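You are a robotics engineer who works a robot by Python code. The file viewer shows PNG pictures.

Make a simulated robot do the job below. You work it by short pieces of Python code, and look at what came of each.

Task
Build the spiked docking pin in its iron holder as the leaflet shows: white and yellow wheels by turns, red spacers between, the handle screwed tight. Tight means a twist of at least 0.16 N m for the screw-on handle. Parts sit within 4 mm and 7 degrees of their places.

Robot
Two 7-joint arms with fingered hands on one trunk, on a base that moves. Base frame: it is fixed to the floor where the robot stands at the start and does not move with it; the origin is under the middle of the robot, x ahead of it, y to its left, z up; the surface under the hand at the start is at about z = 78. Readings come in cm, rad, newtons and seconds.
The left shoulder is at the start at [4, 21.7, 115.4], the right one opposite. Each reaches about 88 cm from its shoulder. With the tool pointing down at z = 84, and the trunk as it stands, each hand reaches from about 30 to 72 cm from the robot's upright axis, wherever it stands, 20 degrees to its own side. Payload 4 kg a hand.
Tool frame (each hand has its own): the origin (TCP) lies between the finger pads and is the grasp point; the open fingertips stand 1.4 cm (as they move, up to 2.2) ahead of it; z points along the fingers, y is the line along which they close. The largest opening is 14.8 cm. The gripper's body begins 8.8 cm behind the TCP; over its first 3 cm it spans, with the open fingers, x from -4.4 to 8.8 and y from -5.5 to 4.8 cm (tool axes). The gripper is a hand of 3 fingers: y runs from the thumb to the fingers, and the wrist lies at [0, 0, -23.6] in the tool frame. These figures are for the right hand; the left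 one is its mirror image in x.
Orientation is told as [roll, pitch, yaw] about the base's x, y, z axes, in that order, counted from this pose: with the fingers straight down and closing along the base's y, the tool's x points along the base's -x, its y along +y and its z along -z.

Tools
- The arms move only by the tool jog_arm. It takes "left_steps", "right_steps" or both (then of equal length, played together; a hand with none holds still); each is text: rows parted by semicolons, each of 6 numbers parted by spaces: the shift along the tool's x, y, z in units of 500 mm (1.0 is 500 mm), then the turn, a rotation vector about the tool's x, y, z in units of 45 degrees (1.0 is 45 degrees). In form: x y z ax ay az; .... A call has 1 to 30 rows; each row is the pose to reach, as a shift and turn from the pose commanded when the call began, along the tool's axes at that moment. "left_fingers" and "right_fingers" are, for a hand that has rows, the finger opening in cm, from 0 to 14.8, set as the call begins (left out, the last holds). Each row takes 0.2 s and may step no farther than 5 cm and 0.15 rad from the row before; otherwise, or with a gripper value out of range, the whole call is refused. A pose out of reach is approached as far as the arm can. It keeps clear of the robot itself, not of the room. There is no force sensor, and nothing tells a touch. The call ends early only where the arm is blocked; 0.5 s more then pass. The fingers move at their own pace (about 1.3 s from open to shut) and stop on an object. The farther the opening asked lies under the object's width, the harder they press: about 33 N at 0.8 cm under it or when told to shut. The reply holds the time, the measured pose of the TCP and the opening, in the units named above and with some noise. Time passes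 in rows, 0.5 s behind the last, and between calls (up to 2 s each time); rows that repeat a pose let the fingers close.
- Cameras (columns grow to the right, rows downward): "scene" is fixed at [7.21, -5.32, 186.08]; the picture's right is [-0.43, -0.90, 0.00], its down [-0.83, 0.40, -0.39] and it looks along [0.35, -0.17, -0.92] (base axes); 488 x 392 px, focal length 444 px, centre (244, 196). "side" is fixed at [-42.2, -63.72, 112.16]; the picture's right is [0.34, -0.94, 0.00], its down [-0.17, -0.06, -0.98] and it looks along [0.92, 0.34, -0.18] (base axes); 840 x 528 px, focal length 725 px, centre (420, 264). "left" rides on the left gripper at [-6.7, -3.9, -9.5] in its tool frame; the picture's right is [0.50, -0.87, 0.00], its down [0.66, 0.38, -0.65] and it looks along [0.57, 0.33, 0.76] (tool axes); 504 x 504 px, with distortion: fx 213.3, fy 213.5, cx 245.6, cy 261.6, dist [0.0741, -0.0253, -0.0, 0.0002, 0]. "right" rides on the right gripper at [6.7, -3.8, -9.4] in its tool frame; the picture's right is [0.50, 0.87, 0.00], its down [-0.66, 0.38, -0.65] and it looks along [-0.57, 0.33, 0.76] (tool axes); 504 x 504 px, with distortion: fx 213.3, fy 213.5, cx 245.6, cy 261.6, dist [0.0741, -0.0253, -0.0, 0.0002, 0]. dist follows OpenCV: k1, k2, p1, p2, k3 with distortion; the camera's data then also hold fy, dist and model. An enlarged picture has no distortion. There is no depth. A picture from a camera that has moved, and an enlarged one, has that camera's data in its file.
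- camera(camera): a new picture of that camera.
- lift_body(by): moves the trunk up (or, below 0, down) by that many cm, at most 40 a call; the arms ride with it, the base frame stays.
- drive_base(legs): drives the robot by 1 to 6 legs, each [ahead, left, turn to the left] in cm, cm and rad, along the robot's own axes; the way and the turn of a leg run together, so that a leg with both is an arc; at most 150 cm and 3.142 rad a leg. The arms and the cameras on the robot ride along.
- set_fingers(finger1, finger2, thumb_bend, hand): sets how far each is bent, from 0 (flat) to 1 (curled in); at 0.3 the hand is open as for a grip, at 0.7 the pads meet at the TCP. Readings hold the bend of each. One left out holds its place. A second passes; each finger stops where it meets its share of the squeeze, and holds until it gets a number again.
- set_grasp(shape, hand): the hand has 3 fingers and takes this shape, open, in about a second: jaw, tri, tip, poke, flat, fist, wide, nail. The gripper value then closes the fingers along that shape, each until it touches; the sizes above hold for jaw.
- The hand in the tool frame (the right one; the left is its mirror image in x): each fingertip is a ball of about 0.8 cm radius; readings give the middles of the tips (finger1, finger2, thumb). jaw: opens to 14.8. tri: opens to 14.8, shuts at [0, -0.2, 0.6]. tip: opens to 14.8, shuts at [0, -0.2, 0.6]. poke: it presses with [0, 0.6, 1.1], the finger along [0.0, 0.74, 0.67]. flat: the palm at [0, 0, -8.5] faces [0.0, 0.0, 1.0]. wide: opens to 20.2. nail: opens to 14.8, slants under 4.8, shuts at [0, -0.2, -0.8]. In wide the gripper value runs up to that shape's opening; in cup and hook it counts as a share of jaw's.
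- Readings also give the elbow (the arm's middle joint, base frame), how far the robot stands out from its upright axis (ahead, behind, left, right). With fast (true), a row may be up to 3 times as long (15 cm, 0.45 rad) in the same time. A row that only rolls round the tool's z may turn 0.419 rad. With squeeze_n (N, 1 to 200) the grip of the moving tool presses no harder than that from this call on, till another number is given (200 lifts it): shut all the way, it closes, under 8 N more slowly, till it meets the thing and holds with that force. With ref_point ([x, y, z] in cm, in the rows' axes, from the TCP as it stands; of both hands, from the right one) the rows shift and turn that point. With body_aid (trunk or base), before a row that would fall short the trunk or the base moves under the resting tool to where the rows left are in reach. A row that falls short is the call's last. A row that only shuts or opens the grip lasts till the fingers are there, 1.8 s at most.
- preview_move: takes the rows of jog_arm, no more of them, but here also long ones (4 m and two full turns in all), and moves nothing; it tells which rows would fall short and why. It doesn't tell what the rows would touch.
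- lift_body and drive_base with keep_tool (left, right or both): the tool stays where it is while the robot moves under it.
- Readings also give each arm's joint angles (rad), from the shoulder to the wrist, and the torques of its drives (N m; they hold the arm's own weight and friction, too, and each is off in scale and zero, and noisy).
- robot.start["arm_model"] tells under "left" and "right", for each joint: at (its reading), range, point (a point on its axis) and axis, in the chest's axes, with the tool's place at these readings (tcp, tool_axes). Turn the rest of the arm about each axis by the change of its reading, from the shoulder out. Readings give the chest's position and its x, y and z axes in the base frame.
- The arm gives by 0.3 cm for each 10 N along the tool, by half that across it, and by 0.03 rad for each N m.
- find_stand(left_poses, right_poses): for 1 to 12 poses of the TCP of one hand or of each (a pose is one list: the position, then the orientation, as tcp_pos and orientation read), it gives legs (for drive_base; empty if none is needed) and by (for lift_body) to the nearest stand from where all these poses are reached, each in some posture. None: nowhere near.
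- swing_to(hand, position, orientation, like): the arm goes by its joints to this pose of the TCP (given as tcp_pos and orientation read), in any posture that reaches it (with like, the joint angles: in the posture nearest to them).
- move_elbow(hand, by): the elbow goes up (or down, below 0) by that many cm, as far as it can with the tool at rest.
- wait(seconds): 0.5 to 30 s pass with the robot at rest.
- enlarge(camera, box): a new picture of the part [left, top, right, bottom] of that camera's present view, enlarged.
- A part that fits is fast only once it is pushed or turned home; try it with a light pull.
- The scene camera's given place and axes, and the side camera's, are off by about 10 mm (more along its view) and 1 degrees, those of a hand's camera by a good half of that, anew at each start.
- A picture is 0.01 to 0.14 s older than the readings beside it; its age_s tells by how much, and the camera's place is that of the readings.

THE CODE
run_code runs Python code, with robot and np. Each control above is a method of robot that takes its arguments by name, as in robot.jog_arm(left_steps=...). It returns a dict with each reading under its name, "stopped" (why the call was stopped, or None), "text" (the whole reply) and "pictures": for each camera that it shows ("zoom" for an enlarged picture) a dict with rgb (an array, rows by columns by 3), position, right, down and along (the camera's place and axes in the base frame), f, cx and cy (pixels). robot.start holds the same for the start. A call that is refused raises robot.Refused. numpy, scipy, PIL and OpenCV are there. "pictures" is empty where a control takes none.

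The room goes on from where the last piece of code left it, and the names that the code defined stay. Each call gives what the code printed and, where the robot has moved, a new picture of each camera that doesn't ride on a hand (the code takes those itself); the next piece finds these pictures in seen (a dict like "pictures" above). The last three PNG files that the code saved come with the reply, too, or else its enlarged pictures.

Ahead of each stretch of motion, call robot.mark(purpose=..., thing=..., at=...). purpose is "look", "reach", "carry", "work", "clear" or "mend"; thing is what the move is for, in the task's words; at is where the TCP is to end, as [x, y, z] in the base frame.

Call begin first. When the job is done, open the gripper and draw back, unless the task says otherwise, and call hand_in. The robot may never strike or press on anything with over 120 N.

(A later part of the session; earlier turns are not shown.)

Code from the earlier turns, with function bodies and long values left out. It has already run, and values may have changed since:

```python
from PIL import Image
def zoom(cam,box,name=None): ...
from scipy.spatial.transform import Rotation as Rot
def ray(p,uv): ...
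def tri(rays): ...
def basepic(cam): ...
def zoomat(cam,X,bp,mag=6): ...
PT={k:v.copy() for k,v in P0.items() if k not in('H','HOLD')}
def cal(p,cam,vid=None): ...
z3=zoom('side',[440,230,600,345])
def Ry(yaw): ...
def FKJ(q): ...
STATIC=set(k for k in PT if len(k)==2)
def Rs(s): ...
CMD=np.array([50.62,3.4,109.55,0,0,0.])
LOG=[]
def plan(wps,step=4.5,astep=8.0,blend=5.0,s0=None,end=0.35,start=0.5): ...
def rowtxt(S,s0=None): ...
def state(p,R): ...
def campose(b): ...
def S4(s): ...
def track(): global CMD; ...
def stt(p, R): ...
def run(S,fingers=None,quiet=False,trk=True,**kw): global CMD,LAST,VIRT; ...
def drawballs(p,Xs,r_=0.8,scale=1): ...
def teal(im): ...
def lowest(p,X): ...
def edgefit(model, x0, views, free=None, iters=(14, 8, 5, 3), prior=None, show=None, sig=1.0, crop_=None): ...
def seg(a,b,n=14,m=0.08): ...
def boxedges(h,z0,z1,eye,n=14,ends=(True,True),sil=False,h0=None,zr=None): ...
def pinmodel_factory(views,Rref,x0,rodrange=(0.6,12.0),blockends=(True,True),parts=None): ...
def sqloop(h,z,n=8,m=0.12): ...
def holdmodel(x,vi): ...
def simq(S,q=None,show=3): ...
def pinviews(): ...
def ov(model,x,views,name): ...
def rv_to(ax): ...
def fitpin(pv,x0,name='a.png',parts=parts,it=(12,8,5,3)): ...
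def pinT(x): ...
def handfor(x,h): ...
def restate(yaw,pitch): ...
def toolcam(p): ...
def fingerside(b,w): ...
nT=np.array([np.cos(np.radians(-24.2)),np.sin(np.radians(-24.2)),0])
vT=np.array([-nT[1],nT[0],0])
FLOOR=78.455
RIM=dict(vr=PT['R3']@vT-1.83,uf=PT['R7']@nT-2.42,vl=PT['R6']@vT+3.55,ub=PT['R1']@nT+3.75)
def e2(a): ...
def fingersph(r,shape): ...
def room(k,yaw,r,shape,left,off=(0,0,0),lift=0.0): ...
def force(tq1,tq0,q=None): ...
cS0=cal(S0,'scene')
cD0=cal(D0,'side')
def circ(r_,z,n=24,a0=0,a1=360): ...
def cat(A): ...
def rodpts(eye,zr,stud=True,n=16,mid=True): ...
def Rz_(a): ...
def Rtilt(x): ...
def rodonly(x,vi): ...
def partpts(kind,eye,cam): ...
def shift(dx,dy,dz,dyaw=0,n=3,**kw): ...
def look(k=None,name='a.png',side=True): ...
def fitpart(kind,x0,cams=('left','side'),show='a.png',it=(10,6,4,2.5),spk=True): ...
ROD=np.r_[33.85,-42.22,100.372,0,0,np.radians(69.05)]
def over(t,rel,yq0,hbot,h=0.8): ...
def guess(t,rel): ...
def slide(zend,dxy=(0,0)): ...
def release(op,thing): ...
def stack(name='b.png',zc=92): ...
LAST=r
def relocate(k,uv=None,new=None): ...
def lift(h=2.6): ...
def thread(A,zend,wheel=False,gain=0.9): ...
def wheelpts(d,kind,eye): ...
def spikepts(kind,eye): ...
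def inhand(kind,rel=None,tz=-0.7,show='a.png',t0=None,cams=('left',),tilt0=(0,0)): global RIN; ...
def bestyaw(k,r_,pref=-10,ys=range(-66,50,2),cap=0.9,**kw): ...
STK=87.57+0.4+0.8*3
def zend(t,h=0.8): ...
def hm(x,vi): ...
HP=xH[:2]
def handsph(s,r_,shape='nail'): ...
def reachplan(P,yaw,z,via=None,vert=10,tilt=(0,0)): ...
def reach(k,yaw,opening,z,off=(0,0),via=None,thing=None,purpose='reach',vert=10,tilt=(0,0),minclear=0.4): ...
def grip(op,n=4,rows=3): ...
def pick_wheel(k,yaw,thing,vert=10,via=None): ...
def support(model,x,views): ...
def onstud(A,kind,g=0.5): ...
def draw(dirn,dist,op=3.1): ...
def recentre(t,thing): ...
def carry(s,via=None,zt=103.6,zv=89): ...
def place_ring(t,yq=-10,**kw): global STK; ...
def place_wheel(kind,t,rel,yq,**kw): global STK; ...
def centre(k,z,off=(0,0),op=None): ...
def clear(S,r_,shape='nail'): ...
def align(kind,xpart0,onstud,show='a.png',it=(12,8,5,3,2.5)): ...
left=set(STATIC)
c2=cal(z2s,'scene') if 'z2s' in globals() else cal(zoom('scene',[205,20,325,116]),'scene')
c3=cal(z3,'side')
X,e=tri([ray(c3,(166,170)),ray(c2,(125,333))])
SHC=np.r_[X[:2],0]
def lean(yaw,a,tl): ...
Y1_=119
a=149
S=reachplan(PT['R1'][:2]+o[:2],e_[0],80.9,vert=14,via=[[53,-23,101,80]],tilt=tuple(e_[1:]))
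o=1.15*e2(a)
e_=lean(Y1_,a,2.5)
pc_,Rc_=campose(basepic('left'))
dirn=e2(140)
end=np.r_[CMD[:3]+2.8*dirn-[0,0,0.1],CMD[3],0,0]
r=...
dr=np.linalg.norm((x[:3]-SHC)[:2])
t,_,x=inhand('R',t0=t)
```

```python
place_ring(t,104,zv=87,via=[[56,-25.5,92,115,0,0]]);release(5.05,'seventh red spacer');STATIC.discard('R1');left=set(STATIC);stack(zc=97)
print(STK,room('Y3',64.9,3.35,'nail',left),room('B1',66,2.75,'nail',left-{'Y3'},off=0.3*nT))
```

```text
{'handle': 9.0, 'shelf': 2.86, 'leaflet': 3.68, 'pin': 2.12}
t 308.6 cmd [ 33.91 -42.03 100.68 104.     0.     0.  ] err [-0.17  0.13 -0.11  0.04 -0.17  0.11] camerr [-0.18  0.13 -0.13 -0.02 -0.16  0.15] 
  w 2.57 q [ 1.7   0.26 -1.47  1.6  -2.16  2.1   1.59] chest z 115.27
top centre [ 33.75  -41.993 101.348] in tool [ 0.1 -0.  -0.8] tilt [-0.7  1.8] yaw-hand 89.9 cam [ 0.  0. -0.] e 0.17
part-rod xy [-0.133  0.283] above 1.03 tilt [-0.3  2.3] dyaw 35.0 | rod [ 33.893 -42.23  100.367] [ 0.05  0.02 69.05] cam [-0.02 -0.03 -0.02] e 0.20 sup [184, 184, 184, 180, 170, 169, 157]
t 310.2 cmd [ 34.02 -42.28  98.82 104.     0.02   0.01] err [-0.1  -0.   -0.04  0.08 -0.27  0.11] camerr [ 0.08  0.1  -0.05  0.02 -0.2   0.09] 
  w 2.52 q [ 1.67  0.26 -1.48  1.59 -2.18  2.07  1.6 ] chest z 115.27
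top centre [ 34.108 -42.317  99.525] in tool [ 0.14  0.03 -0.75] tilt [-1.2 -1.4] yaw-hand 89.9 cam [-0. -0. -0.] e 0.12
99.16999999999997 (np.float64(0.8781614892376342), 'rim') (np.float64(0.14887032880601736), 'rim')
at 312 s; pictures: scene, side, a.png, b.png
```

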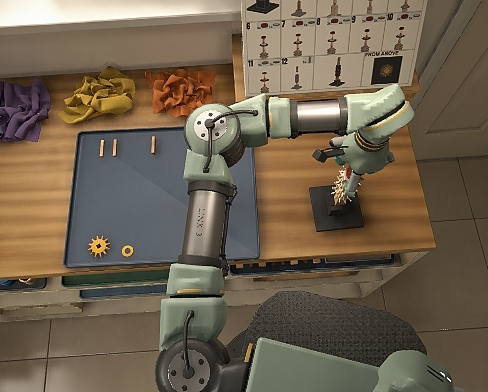

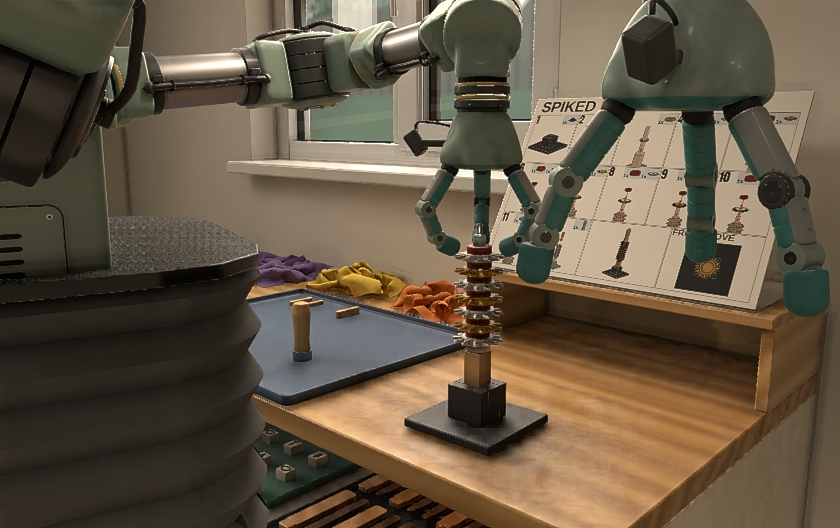

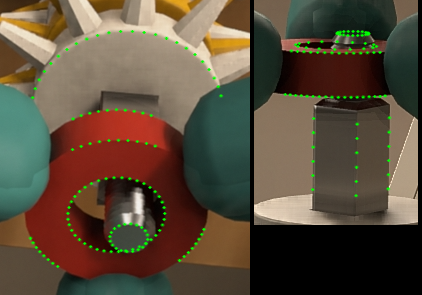

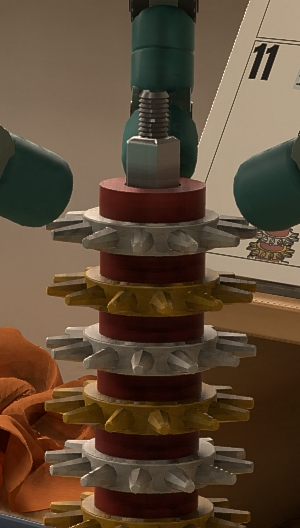

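```python
t,rel=pick_wheel('Y3',64.9,'fourth yellow wheel',vert=12)
assert -0.7<t[2]<-0.35 and np.linalg.norm(t[:2])<0.35
r=carry(over(t,rel,129,1.25+0.5),zt=104.6,zv=90);assert 3.5<r['left_gripper_width']<4.5
t,rel,x=inhand('Y',rel=rel,t0=t,show=None);A=align('Y',x[:6],False,show='b.png')
```

```text
{'handle': 9.0, 'shelf': 9.0, 'leaflet': 9.0, 'pin': 1.9}
t 316.6 cmd [51.43 15.29 80.6  64.9   0.    0.  ] err [-0.01 -0.03 -0.02 -0.03  0.08  0.02] camerr [ 0.02 -0.01 -0.15  0.1   0.1   0.02] 
  w 5.03 q [ 1.61  1.79 -1.96  1.93 -2.13  1.48  0.  ] chest z 114.82
top centre [51.541 15.277 79.166] in tool [-0.03 -0.09  1.29] tilt [-0.2  0.1] yaw-hand 29.8 cam [-0.  0.  0.] e 0.27
centre: d [ 0.09 -0.01] true z 80.54 cmd z 80.59
top centre [51.474 15.29  79.232] in tool [ 0.09  0.02 -0.58] tilt [ 0.  -0.1] yaw-hand 29.8 cam [ 0. -0.  0.] e 0.18
w 3.9 [[-2.46, 1.36, -0.74], [2.38, 1.44, -0.77], [-0.06, -2.83, -0.8]] 318.5
lifted w 3.87 [[-2.46, 1.36, -0.74], [2.38, 1.44, -0.77], [-0.06, -2.83, -0.8]]
top centre [51.536 15.176 81.693] in tool [ 0.13  0.06 -0.51] tilt [-0.2  0.1] yaw-hand 29.9 cam [ 0. -0.  0.] e 0.14
{'handle': 9.0, 'shelf': 9.0, 'leaflet': 9.0, 'pin': 2.92}
t 325.0 cmd [ 33.91 -41.94 102.41 129.27   0.     0.  ] err [ 0.05 -0.17 -0.06 -0.11 -0.23 -0.3 ] camerr [-0.07  0.02  0.14 -0.21 -0.21 -0.32] 
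  w 3.86 q [ 1.75  0.26 -1.47  1.57 -2.13  2.12  2.  ] chest z 114.83
top centre [ 33.887 -42.08  103.051] in tool [ 0.16  0.06 -0.5 ] tilt [-0.8 -0.8] yaw-hand 30.0 cam [0. 0. 0.] e 0.26
part-rod xy [-0.044  0.174] above 2.64 tilt [-0.5 -0. ] dyaw -0.7 | rod [ 33.895 -42.235 100.366] [ 0.01 -0.01 69.13] cam [ 0.04 -0.01  0.06] e 0.28 sup [177, 175, 175, 175, 174, 162, 150]
at 325 s; pictures: scene, side, a.png, b.png
```

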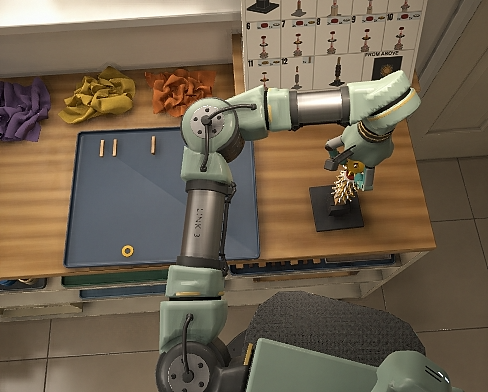

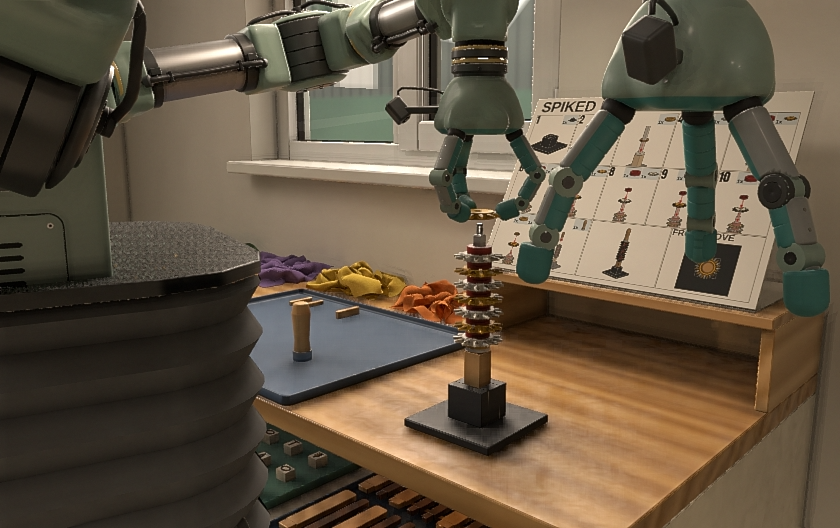

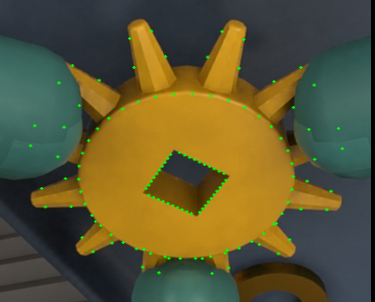

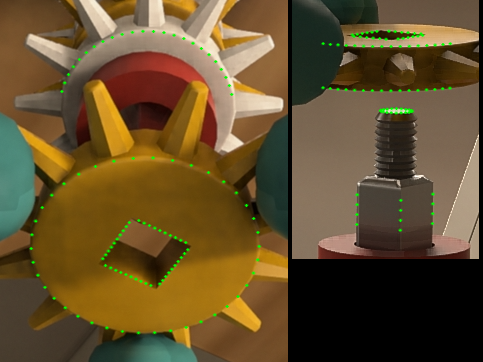

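```python
A=onstud(A,'Y',0.8)
assert np.linalg.norm(A['off'])<0.25 and abs(A['dyaw'])<3 and 0.8<A['h']<1.3
r=thread(A,STK+0.8+t[2]+0.22,wheel=True);t2,_,x=inhand('Y',rel=rel,t0=t,show=None);assert abs(t2[2]-t[2])<0.3
STK+=0.8;release(5.2,'fourth yellow wheel');STATIC.discard('Y3');left=set(STATIC);stack(zc=97)
print([(d,round(room('B1',66,2.75,'nail',left,off=d*nT)[0],2)) for d in(0,0.2,0.4)],PT['B1']@nT-RIM['uf'])
```

```text
top centre [ 33.972 -42.238 101.286] in tool [ 0.19  0.08 -0.47] tilt [-0.2 -0.6] yaw-hand 29.9 cam [-0.  0.  0.] e 0.24
part-rod xy [-0.018  0.091] above 1.12 tilt [ 0.3 -0.1] dyaw -0.2 | rod [ 33.895 -42.23  100.363] [ 0.01  0.01 69.25] cam [ 0.08 -0.04 -0.13] e 0.27 sup [196, 177, 176, 171, 171, 170, 165]
t 327.1 cmd [ 33.95 -42.17  99.69 129.44   0.01  -0.01] err [-0.07  0.18  0.12 -0.08 -0.15  0.05] camerr [ 0.15  0.07  0.   -0.04 -0.31 -0.04] 
  w 3.86 q [ 1.7   0.26 -1.48  1.59 -2.15  2.09  2.03] chest z 114.83
top centre [ 34.153 -42.305 100.144] in tool [ 0.19  0.09 -0.45] tilt [-0.4 -0.9] yaw-hand 30.1 cam [0. 0. 0.] e 0.28
[(0, np.float64(-0.09)), (0.2, np.float64(0.07)), (0.4, np.float64(0.23))] 3.0403338798113566
at 328 s; pictures: scene, side, a.png, b.png
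```

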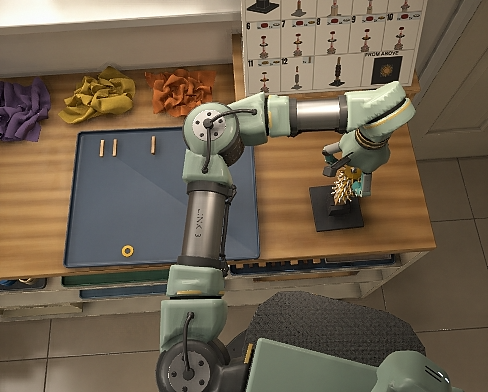

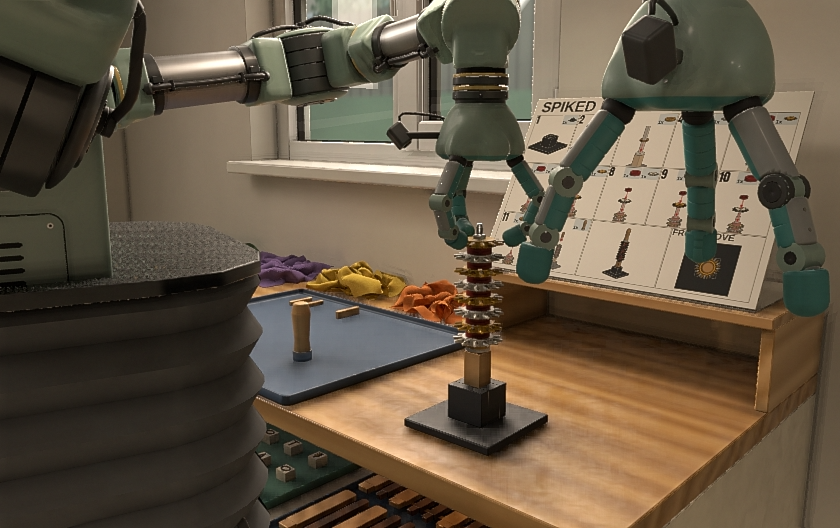

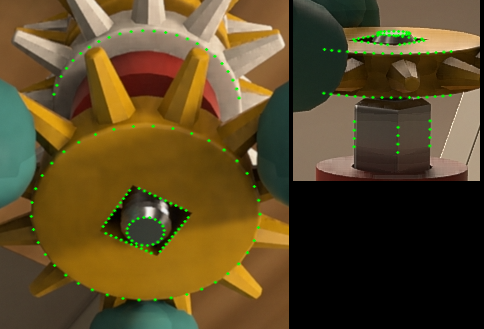

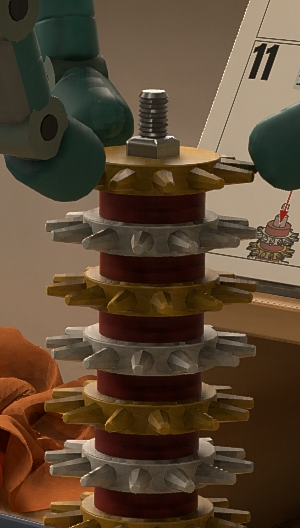

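```python
import inspect
z1=zoomat('scene',[47.18,9.4,78.8],cS0,6);z2=zoomat('side',[47.17,-11.88,83],cD0,6)
Image.fromarray(z1['rgb']).save('a.png');Image.fromarray(z2['rgb']).save('b.png');Image.fromarray(basepic('scene')['rgb']).save('c.png')
```

```text
at 328 s; pictures: a.png, b.png, c.png
```

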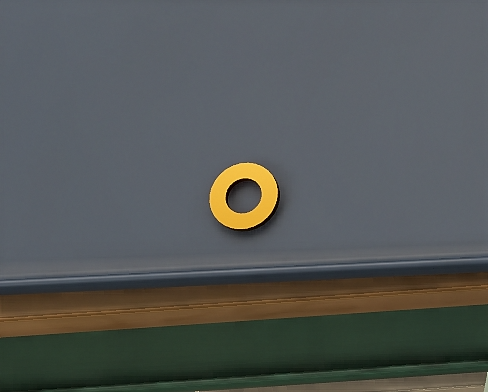

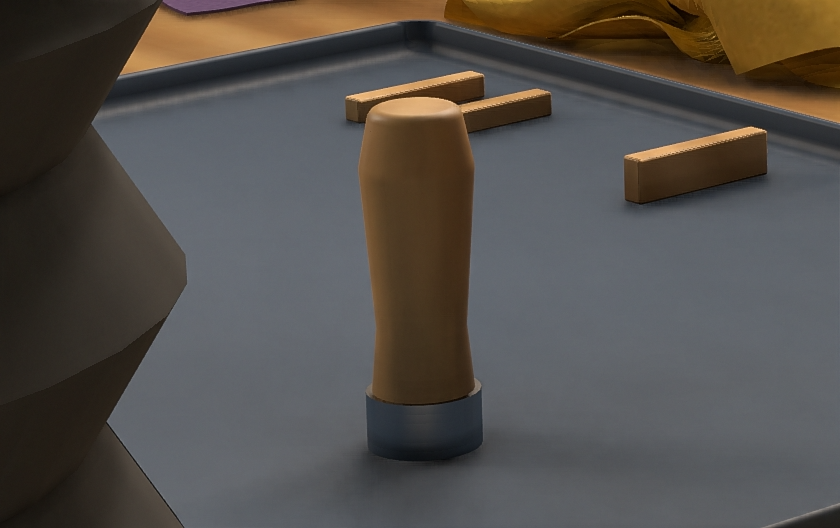

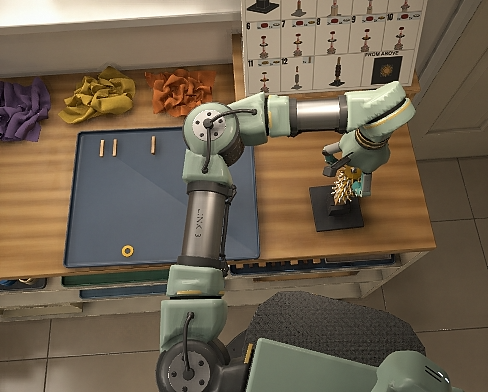

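```python
off=0.25*nT[:2]
P=PT['B1'][:2]+off
S=reachplan(P,66,80.9,via=[[41.5,-10,99,88]]);print(len(S),clear(S,3.8/2+0.8));Q=simq(S)
for yaw in (54,60,66,72,78): print(yaw,room('B1',yaw,2.7,'nail',left,off=np.r_[off,0]))
print(nT,vT,RIM)
```

```text
18 {'handle': 9.0, 'shelf': 9.0, 'leaflet': 9.0, 'pin': 1.34}
0 [ 34. -42. 102. 129.   0.  -0.] [ 1.74  0.25 -1.48  1.54 -2.13  2.11  1.99] elb [ 43. -16. 121.]
3 [ 37. -32. 103. 117.   0.   0.] [ 1.78  0.54 -1.48  1.88 -2.06  2.11  1.81] elb [ 47.  -6. 122.]
6 [ 39. -19. 101. 100.   0.   0.] [ 1.79  0.91 -1.52  2.18 -2.03  2.07  1.47] elb [ 48.   7. 121.]
9 [42. -7. 98. 84.  0.  0.] [ 1.84  1.31 -1.64  2.32 -2.08  2.05  0.94] elb [ 44.  21. 118.]
12 [46.  5. 93. 71.  0.  0.] [ 1.81  1.67 -1.74  2.26 -2.21  2.02  0.31] elb [ 36.  31. 114.]
15 [47.  9. 83. 66.  0.  0.] [ 1.71  1.75 -1.98  2.15 -2.23  1.62  0.23] elb [ 33.  33. 113.]
17 [47.  9. 81. 66.  0.  0.] [ 1.69  1.73 -2.05  2.13 -2.23  1.52  0.28] elb [ 34.  32. 113.]
54 (np.float64(-0.33982342586833225), 'rim')
60 (np.float64(-0.16571783855681932), 'rim')
66 (np.float64(0.12811581372555714), 'rim')
72 (np.float64(-0.18281116587607937), 'rim')
78 (np.float64(-0.34413932884352216), 'rim')
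[ 0.912 -0.41   0.   ] [0.41  0.912 0.   ] {'vr': np.float64(-4.205684791077699), 'uf': np.float64(36.13969668234016), 'vl': np.float64(42.89508801534355), 'ub': np.float64(73.55682228680332)}
at 328 s; pictures: none, as the robot has not moved
```

```python
S=reachplan(P,66,80.9,via=[[41.5,-10,99,88]])
robot.mark(purpose='reach',thing='brass washer',at=[float(P[0]),float(P[1]),78.5])
r=run(S,fingers=None)
zl=look('B1',side=False)
pc_,Rc_=campose(basepic('left'));t,rel,x=inhand('B',rel=0,t0=Rc_.T@(PT['B1']-pc_),show='b.png');print(Rs(CMD)@t, r['left_fingertips'])
```

```text
t 332.8 cmd [47.41  9.29 80.9  66.    0.    0.  ] err [-0.03 -0.13  0.01 -0.23 -0.09  0.35] camerr [-0.06  0.09  0.02 -0.17 -0.03  0.36] 
  w 5.09 q [ 1.57  1.73 -1.94  2.14 -2.21  1.48  0.31] chest z 114.76
hole in tool [0.02 0.18 2.07] r 0.741 phi-yaw 23.6
top centre [47.159  9.421 78.825] in tool [0.03 0.19 2.09] tilt [-0.4  0.6] yaw-hand 89.6 cam [-0.  0.  0.] e 0.11
[-0.189  0.048 -2.095] [[-2.9, 1.69, -0.56], [2.88, 1.67, -0.62], [0.01, -3.41, -0.57]]
at 333 s; pictures: scene, side, a.png, b.png
```

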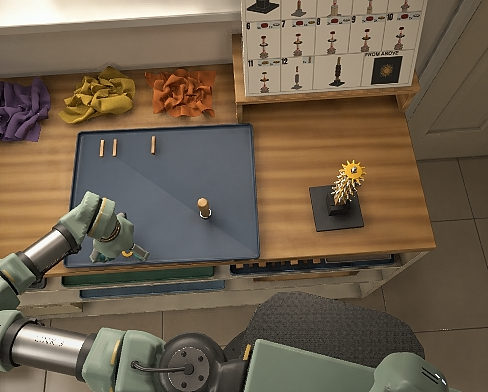

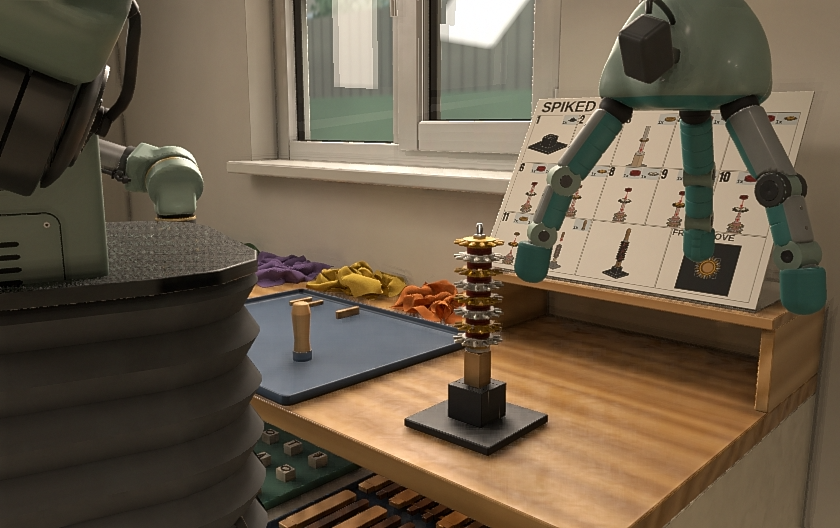

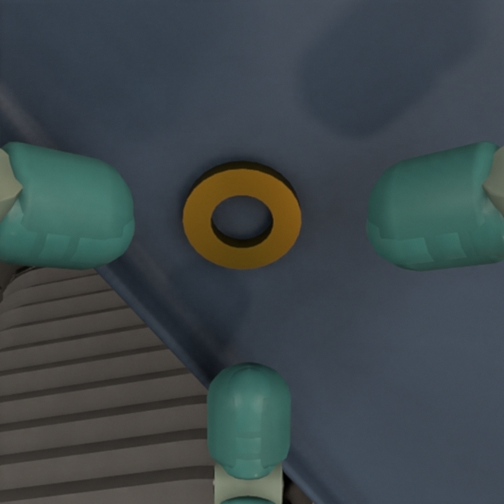

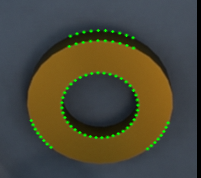

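```python
r=centre('B1',78.46,off,op=3.8);print(r['left_gripper_width'],r['left_fingertips'],LOG[-1]['d'].round(2),LOG[-1]['dc'].round(2),force(LOG[-1]['tq'],LOG[-2]['tq']))
look('B1','a.png',side=False)
t,rel,x=inhand('B',rel=0,tz=-0.35,show=None)
assert 3.5<r['left_gripper_width']<4.0 and np.linalg.norm(t[:2])<0.5 and -0.5<t[2]<-0.15
r=grip(1.9,4);look('B1','b.png',side=False);t,rel,x=inhand('B',rel=0,tz=-0.35,show='c.png')
```

```text
top centre [47.155  9.419 78.815] in tool [0.04 0.2  2.1 ] tilt [-0.4  0.8] yaw-hand 23.6 cam [ 0. -0.  0.] e 0.16
centre: d [ 0.03 -0.06] true z 80.96 cmd z 80.90
3.94 [[-2.29, 1.39, -0.91], [2.31, 1.41, -0.88], [-0.01, -2.67, -0.85]] [-0.2   0.13  0.05 -0.17  0.03  0.35] [-0.07  0.    0.09 -0.35 -0.15  0.21] [-0.187  0.694  4.418]
hole in tool [ 0.03  0.19 -0.36] r 0.744 phi-yaw 23.8
top centre [47.162  9.296 78.837] in tool [ 0.04  0.19 -0.35] tilt [-0.4  0.3] yaw-hand 89.8 cam [-0. -0. -0.] e 0.12
w 2.49 [[-1.76, 0.9, -0.76], [1.73, 0.89, -0.82], [0.03, -2.07, -0.79]] 334.7
hole in tool [ 0.1   0.01 -0.37] r 0.743 phi-yaw 23.8
top centre [47.298  9.178 78.847] in tool [ 0.1   0.01 -0.37] tilt [-0.5  0.4] yaw-hand 89.8 cam [-0.  0.  0.] e 0.08
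at 335 s; pictures: scene, side, a.png, b.png, c.png
```

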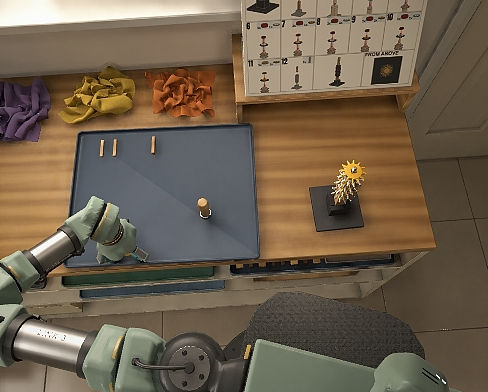

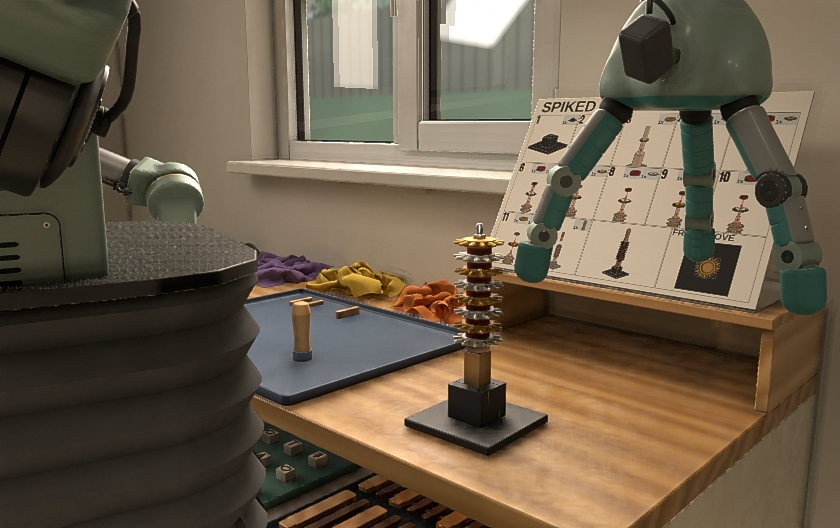

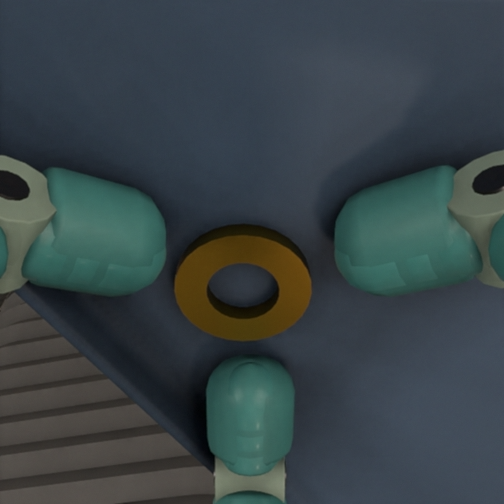

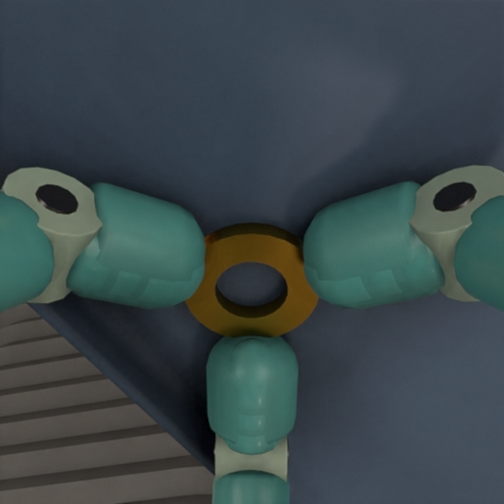

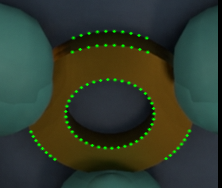

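```python
sq=over(t,None,104,0.3,h=0.4)
robot.mark(purpose='carry',thing='brass washer',at=[float(sq[0]),float(sq[1]),100.2])
r=lift();look(None,'a.png',side=False);t,rel,x=inhand('B',rel=0,t0=t,show='b.png')
```

```text
lifted w 2.35 [[-1.6, 0.95, -0.87], [1.57, 0.95, -0.93], [0.01, -2.01, -0.87]]
top centre [47.354  9.107 81.315] in tool [ 0.16 -0.07 -0.2 ] tilt [0.1 0.7] yaw-hand 89.7 cam [0. 0. 0.] e 0.26
at 336 s; pictures: scene, side, a.png, b.png
```

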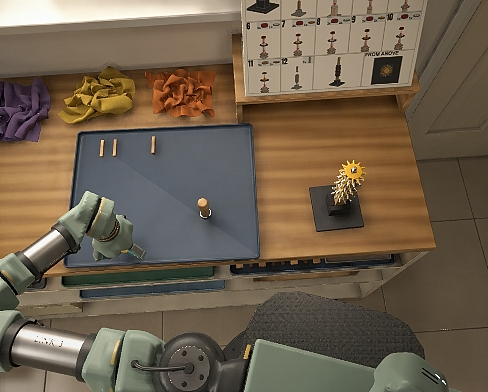

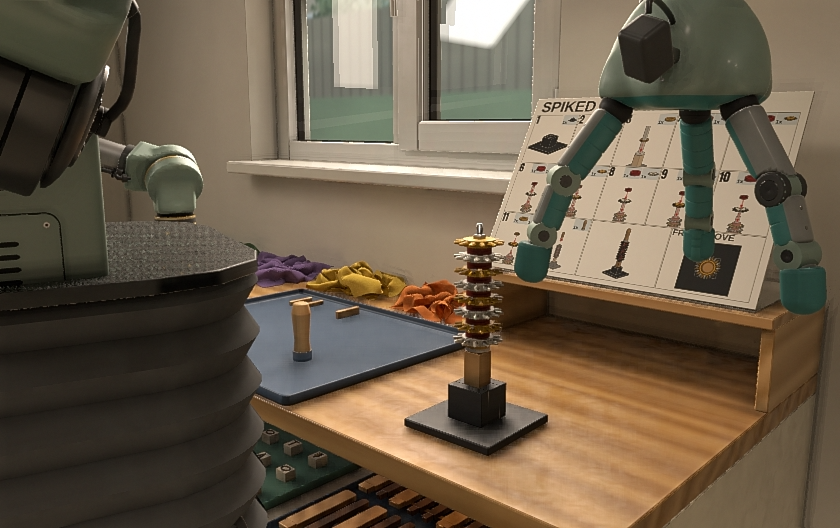

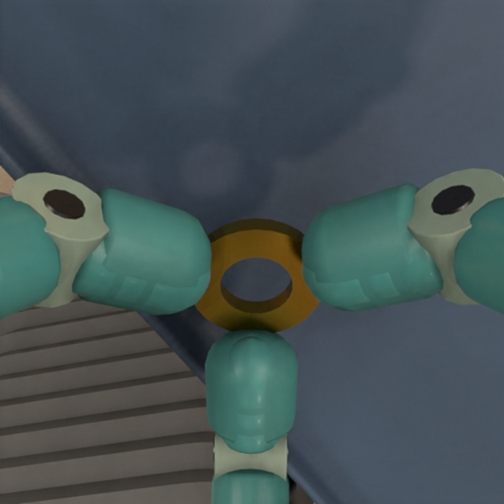

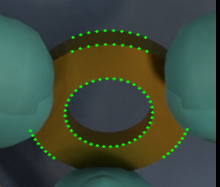

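```python
sq=over(t,None,104,0.35,h=0.4);print(sq)
r=carry(sq,via=[[42,-9,99,84]])
look(None,'a.png');print(r['left_gripper_width'])
t,_,x=inhand('B',t0=t,show=None);A=align('B',x[:6],True,show='b.png')
```

```text
[ 33.833 -41.949 100.92  104.      0.      0.   ]
{'handle': 9.0, 'shelf': 9.0, 'leaflet': 9.0, 'pin': 1.89}
t 341.1 cmd [ 33.83 -41.95 100.92 104.     0.     0.  ] err [-0.03 -0.09 -0.04 -0.15 -0.1  -0.24] camerr [-0.16  0.04 -0.02 -0.13 -0.12 -0.12] 
  w 2.26 q [ 1.74  0.26 -1.52  1.59 -2.09  2.05  1.61] chest z 115.14
2.26
top centre [ 33.804 -42.02  101.141] in tool [ 0.14 -0.1  -0.24] tilt [ 2.2 -2.3] yaw-hand 0.1 cam [-0. -0. -0.] e 0.15
part-rod xy [-0.102  0.217] above 0.76 tilt [ 1.9 -1.5] dyaw 34.9 | rod [ 33.894 -42.221 100.372] [-0.    0.01 69.15] cam [ 0.01 -0.    0.03] e 0.18 sup [149, 149, 149, 148, 144, 136, 124]
at 341 s; pictures: scene, side, a.png, b.png
```

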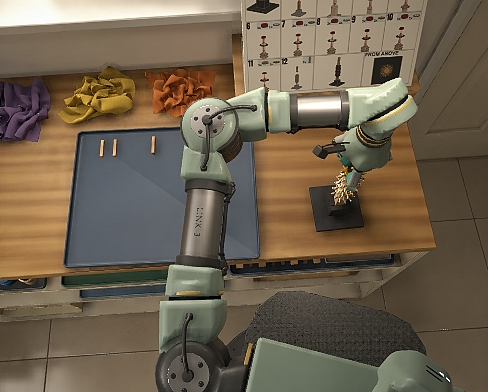

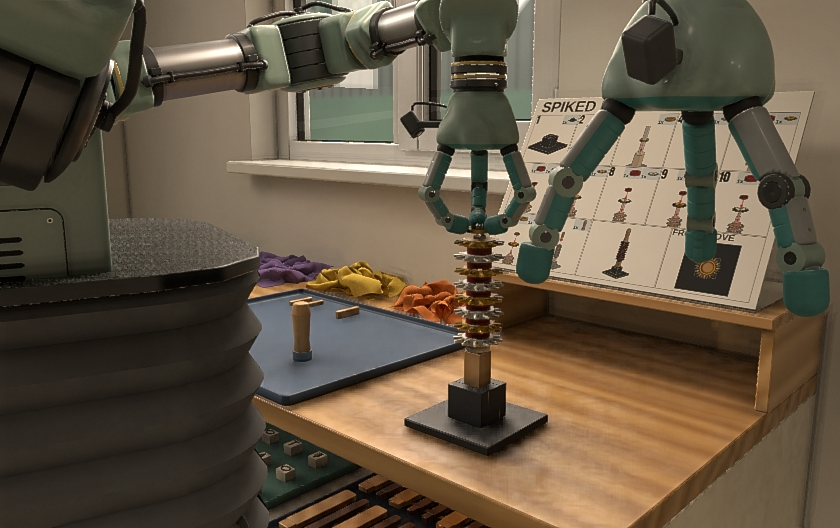

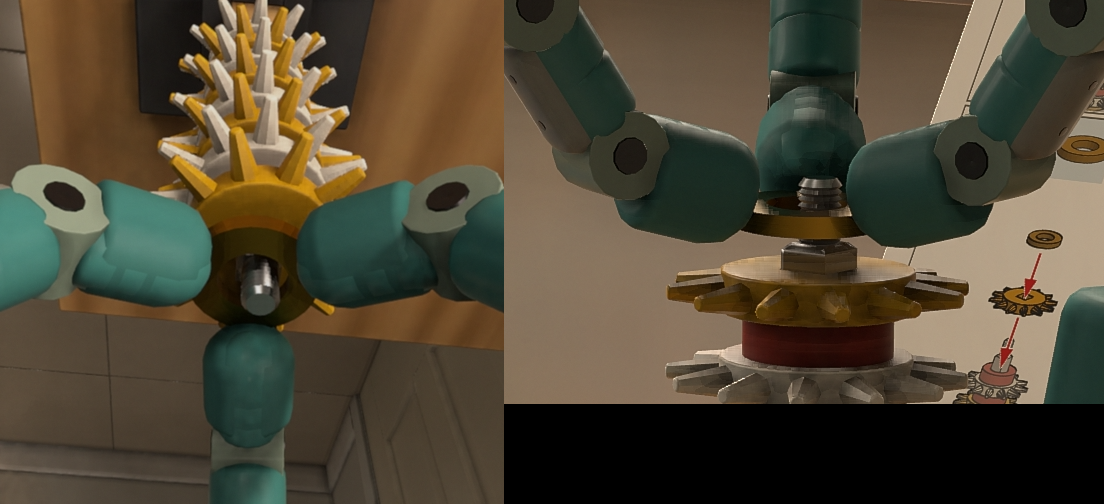

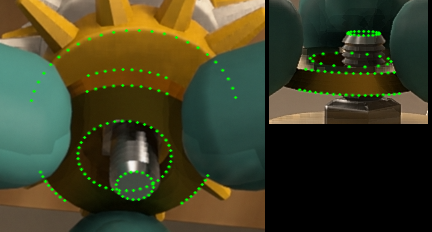

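```python
s=CMD+[-0.95*A['off'][0],-0.95*A['off'][1],0,0,0,0]
r=run([s-[0,0,z,0,0,0] for z in (0.03,0.18,0.42,0.70)])
look(None,'a.png');print(r['left_gripper_width'],force(LOG[-1]['tq'],LOG[-2]['tq']))
t2,_,x=inhand('B',t0=t,show='b.png')
```

```text
t 342.3 cmd [ 33.92 -42.15 100.22 104.    -0.     0.  ] err [-0.   -0.04 -0.04 -0.15 -0.15 -0.18] camerr [-0.1   0.02 -0.08 -0.06 -0.11 -0.24] 
  w 2.26 q [ 1.73  0.26 -1.52  1.59 -2.1   2.04  1.61] chest z 115.14
2.26 [-0.241 -0.06   0.239]
top centre [ 33.95  -42.253 100.378] in tool [ 0.15 -0.1  -0.24] tilt [ 1.8 -2. ] yaw-hand 0.2 cam [ 0.  0. -0.] e 0.16
at 342 s; pictures: scene, side, a.png, b.png
```

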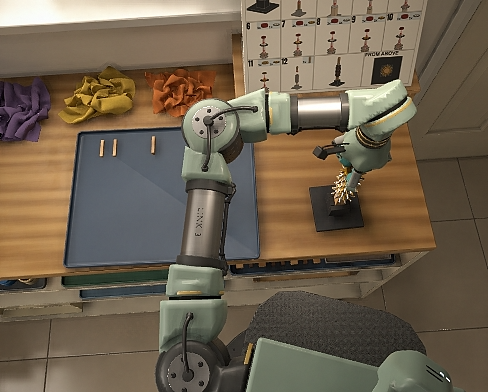

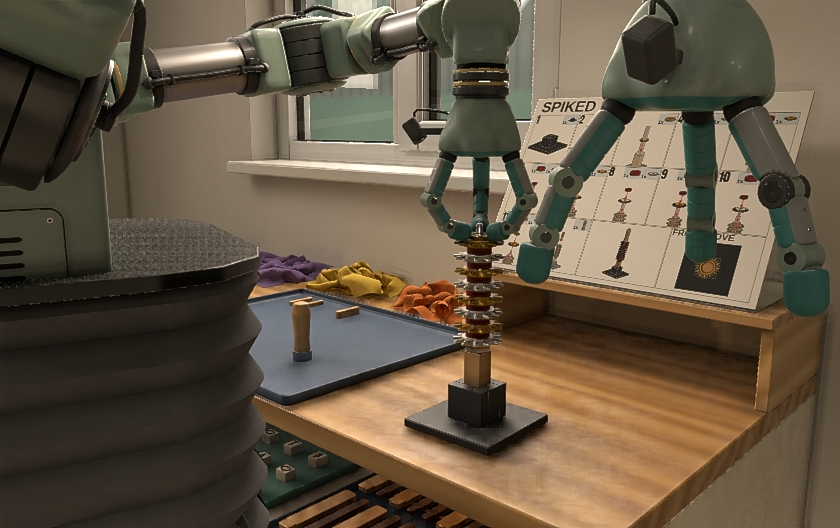

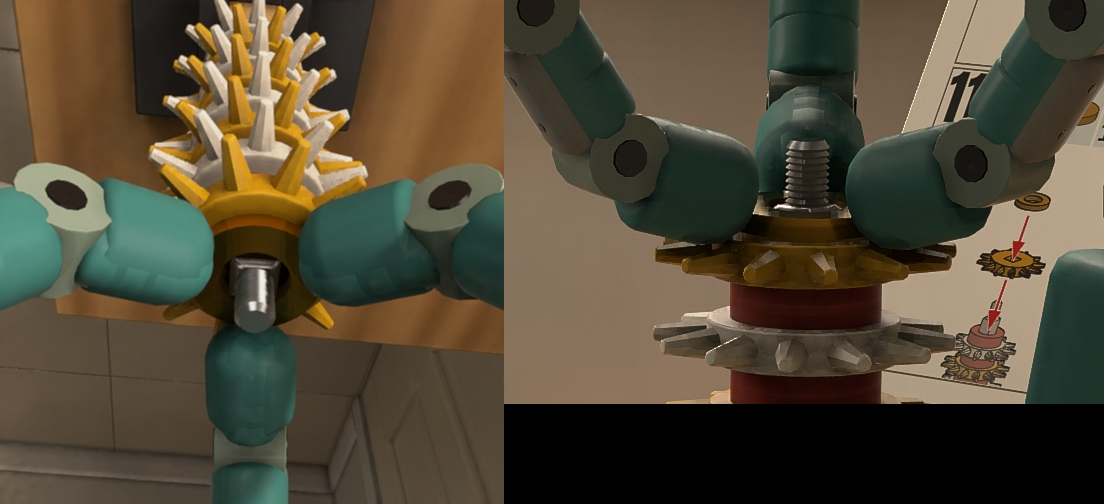

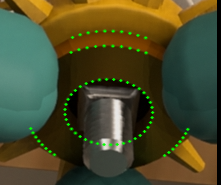

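```python
r=release(3.8,'brass washer');print(r['left_gripper_width'])
left=set();STATIC=set();STK=100.37
look(None,'a.png')
print(fingersph(2.15,'jaw').round(2)); print(fingersph(2.15,'nail').round(2))
z1=zoomat('scene',[47.17,-11.88,83],cS0,6);Image.fromarray(z1['rgb']).save('b.png')
```

```text
3.7
[[2.42 1.   1.  ]
 [2.84 1.27 1.  ]
 [3.18 1.49 1.  ]
 [3.93 2.2  0.95]
 [5.08 5.2  1.05]]
[[2.38 1.   1.  ]
 [2.87 1.11 1.  ]
 [3.26 1.19 1.  ]
 [4.21 1.59 0.95]
 [5.81 4.39 1.05]]
at 344 s; pictures: scene, side, a.png, b.png
```

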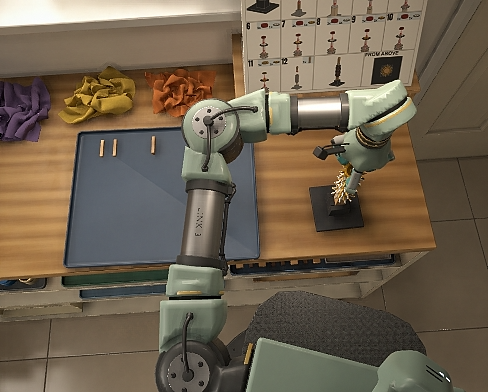

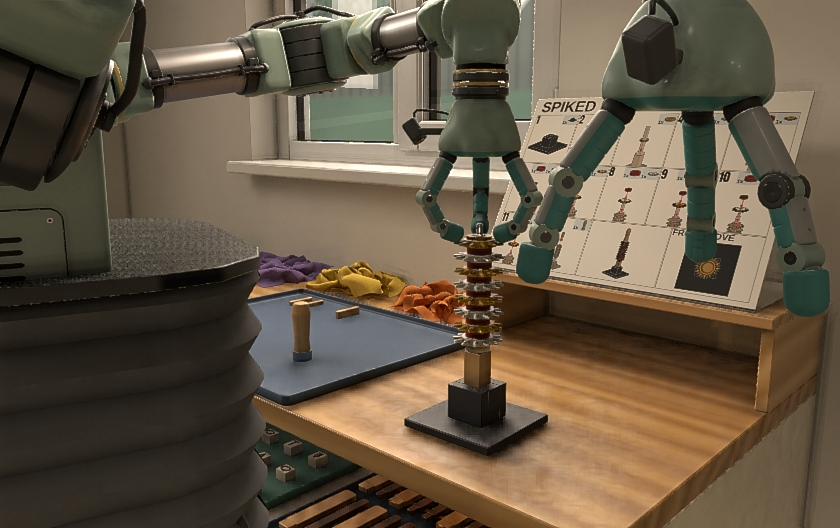

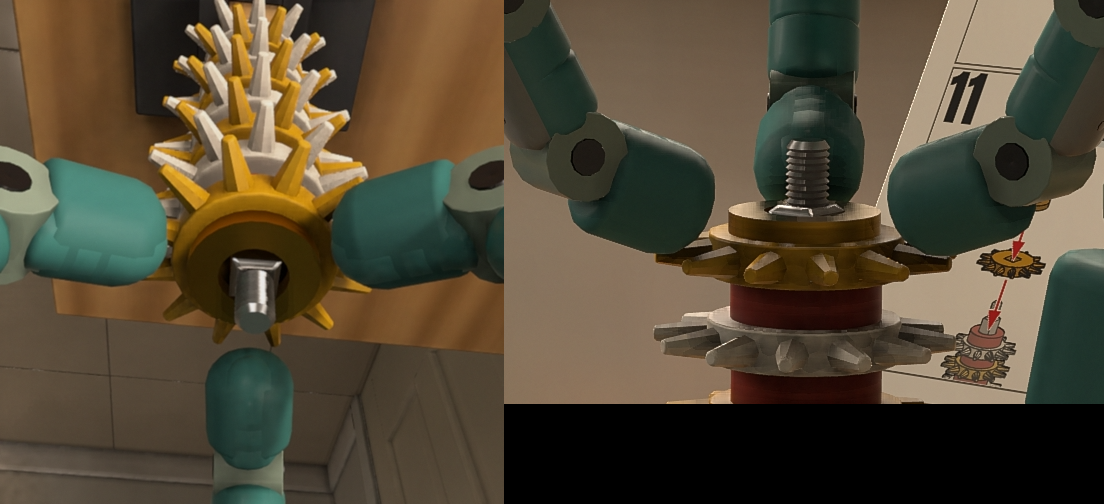

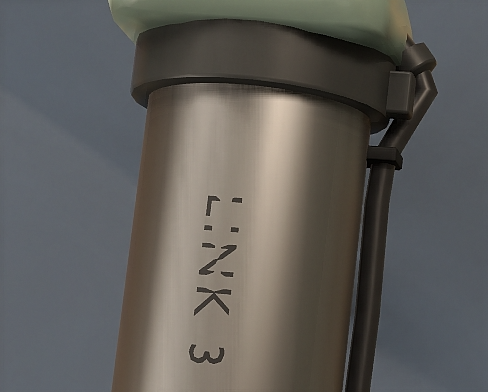

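```python
PROF=np.array([[0,1.4],[1.4,1.4],[1.4,1.26],[3.25,1.12],[7.05,1.38],[8.4,1.15],[8.5,1.0]])
def hpts(eye,prof=None,parts=('fer','low','mid','top','cap','rim'),n=10):
    prof=PROF if prof is None else prof;d=np.hypot(eye[0],eye[1]);az=np.arctan2(eye[1],eye[0]);A=[]
    for nm,(i,j) in dict(fer=(0,1),low=(2,3),mid=(3,4),top=(4,5)).items():
        if nm not in parts: continue
        (z0,r0),(z1,r1)=prof[i],prof[j];k=(r1-r0)/(z1-z0);c=np.clip((r0+k*(eye[2]-z0))/d,-1,1)
        for sg in(1,-1):
            a=az+sg*np.arccos(c);u=np.array([np.cos(a),np.sin(a),0]);A.append(seg(u*r0+[0,0,z0],u*r1+[0,0,z1],n if nm!='mid' else 2*n,0.12))
    azd=np.degrees(az);w=np.degrees(np.arccos(1.4/d))-12
    if 'rim' in parts: A+=[circ(prof[0,1],0,20,azd-w,azd+w),circ(prof[1,1],prof[1,0],14,azd-w,azd+w)]
    if 'cap' in parts: A.append(circ(prof[6,1],prof[6,0],12,azd+130,azd+235))
    return cat(A)
zs=cal(zoomat('side',[47.17,-11.88,83],cD0,6),'side');eye=zs['position']-np.r_[HP,FLOOR]
def pf(x):
    p=PROF.copy();p[:2,1]=x[3];p[1:3,0]=x[4];p[2,1]=x[5];p[3,1]=x[6];p[4,1]=x[7];p[5,1]=x[8];p[6,0]=x[9];p[5,0]=x[9]-0.1;return p
def model(x,vi):
    P,T=hpts(eye,pf(x));return P+x[:3],T
x0=np.r_[HP,FLOOR,1.4,1.4,1.26,1.12,1.38,1.15,8.5]
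x,e=edgefit(model,x0,[zs],iters=(6,4,2.5),prior=lambda x:np.r_[(x[:2]-HP)/0.1,(x[2]-FLOOR)/0.02],show='a.png',crop_=30);print(x.round(3),e)
z=zoom('scene',[245,40,415,100]);Image.fromarray(z['rgb']).save('b.png')
z=zoomat('side',ROD[:3],cD0,6)
z=zoom('side',[560,205,700,293]);Image.fromarray(z['rgb']).save('c.png')
```

```text
[ 47.167 -11.874  78.455   1.395   1.402   1.214   1.096   1.39    1.134   8.489] 0.09970991562975098
at 344 s; pictures: a.png, b.png, c.png
```

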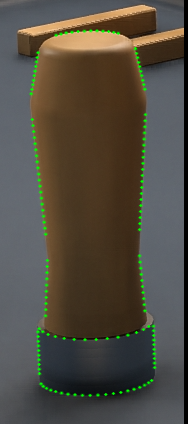

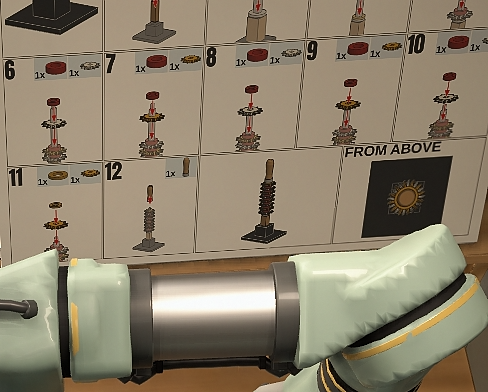

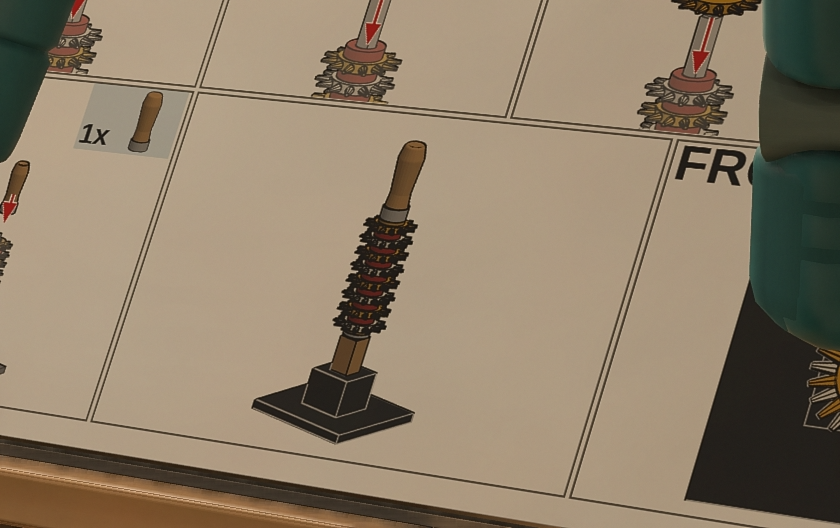

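```python
PROF=pf(x);print(PROF)
am=robot.start['arm_model']['left'];print([ (j.get('range') if isinstance(j,dict) else j) for j in (am['joints'] if 'joints' in am else am.values())])
S1=plan([[CMD[0],CMD[1],104.2,104],[36.5,-36,103.6,106],[*HP,96,128],[*HP,90.5,128]],blend=[2.2,3.5,5.5],step=4.4,end=0.12);Q=simq(S1)
S2=plan([[*HP,84.9,128],[*HP,98,130],[37,-35,110,160],[*ROD[:2],110,165],[*ROD[:2],108,165],[*ROD[:2],107,-150]],s0=S1[-1],astep=20);Q2=simq(S2,q=Q[-1])
pv=robot.preview_move(left_steps=rowtxt(np.array([[*HP,84.9,128,0,0],[*ROD[:2],110,165,0,0],[*ROD[:2],107,165,0,0]])));print(pv['text'])
```

```text
[[0.    1.395]
 [1.402 1.395]
 [1.402 1.214]
 [3.25  1.096]
 [7.05  1.39 ]
 [8.389 1.134]
 [8.489 1.   ]]
[[1.98758, 0.2604, -1.64183, 1.44251, -1.8607, 2.03715, -1.06675], [[-1.15192, 2.96706], [-0.40143, 2.56563], [-2.56563, 2.56563], [0.03491, 2.51327], [-2.86234, 2.86234], [-2.86234, 2.86234], [-3.00197, 3.00197]], [[3.52, 14.8, 0.08], [3.52, 21.81, 0.07], [13.18, 24.64, 4.39], [36.52, 28.33, 14.6], [42.37, 21.27, 16.58], [49.44, 3.84, 18.31], [49.48, 3.83, 12.81]], [[0.0, -1.0, 0.0013], [-0.4087, 0.0012, 0.9127], [-0.8819, -0.2579, -0.3946], [0.391, 0.0673, -0.9179], [-0.3739, 0.9229, -0.0916], [0.4141, 0.7595, 0.5017], [-0.0074, 0.002, 1.0]], [False, False, False, False, False, False, False], [49.61, 3.79, -5.26], [[-1.0, -0.0006, -0.0074], [-0.0005, 1.0, -0.002], [0.0074, -0.002, -1.0]]]
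0 [ 34. -42. 102. 104.  -0.   0.] [ 1.77  0.24 -1.52  1.54 -2.07  2.06  1.57] elb [ 43. -16. 123.]
3 [ 38. -32. 102. 110.   0.   0.] [ 1.77  0.55 -1.5   1.84 -2.07  2.08  1.65] elb [ 47.  -6. 122.]
6 [ 43. -20.  99. 120.   0.   0.] [ 1.72  0.9  -1.52  2.05 -2.11  2.06  1.7 ] elb [ 49.   7. 119.]
9 [ 47. -12.  93. 128.   0.   0.] [ 1.61  1.17 -1.57  2.11 -2.17  1.94  1.69] elb [ 47.  16. 116.]
11 [ 47. -12.  90. 128.   0.   0.] [ 1.55  1.17 -1.59  2.11 -2.19  1.88  1.72] elb [ 47.  16. 115.]
0 [ 47. -12.  88. 128.   0.   0.] [ 1.5   1.16 -1.6   2.11 -2.22  1.82  1.75] elb [ 47.  16. 114.]
3 [ 47. -13.  97. 131.   0.   0.] [ 1.71  1.12 -1.54  2.1  -2.14  2.06  1.72] elb [ 47.  15. 118.]
6 [ 42. -23. 104. 145.   0.   0.] [ 1.79  0.79 -1.45  1.96 -2.1   2.2   2.1 ] elb [ 49.   3. 122.]
9 [ 37. -35. 109. 159.   0.   0.] [ 1.86  0.44 -1.42  1.67 -2.1   2.28  2.37] elb [ 46.  -9. 125.]
12 [ 34. -42. 108. 145.   0.   0.] [ 1.86  0.22 -1.47  1.45 -2.08  2.2   2.16] elb [ 42. -16. 126.]
15 [ 34. -42. 108.  85.   0.   0.] [ 1.91  0.22 -1.57  1.46 -1.95  2.07  1.18] elb [ 42. -16. 127.]
18 [ 34. -42. 108.  26.   0.   0.] [ 1.96  0.22 -1.65  1.46 -1.85  1.98  0.18] elb [ 41. -15. 129.]
21 [ 34. -42. 107. -33.   0.   0.] [ 1.99  0.22 -1.71  1.47 -1.77  1.91 -0.83] elb [ 41. -15. 130.]
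24 [ 34. -42. 107. -92.   0.   0.] [ 2.02  0.22 -1.76  1.47 -1.72  1.86 -1.85] elb [ 41. -15. 130.]
27 [  34.  -42.  107. -143.    0.    0.] [ 2.03  0.21 -1.79  1.47 -1.69  1.83 -2.74] elb [ 40. -15. 131.]
28 [  34.  -42.  107. -150.    0.    0.] [ 2.03  0.21 -1.79  1.47 -1.69  1.83 -2.86] elb [ 40. -15. 131.]
every row is in reach
left fingertips at the last pose, as now bent (base frame): [[31.3, -42.9, 107.8], [35.9, -44.1, 107.9], [34.6, -39.6, 107.8]]
at 344 s; pictures: scene, side
```

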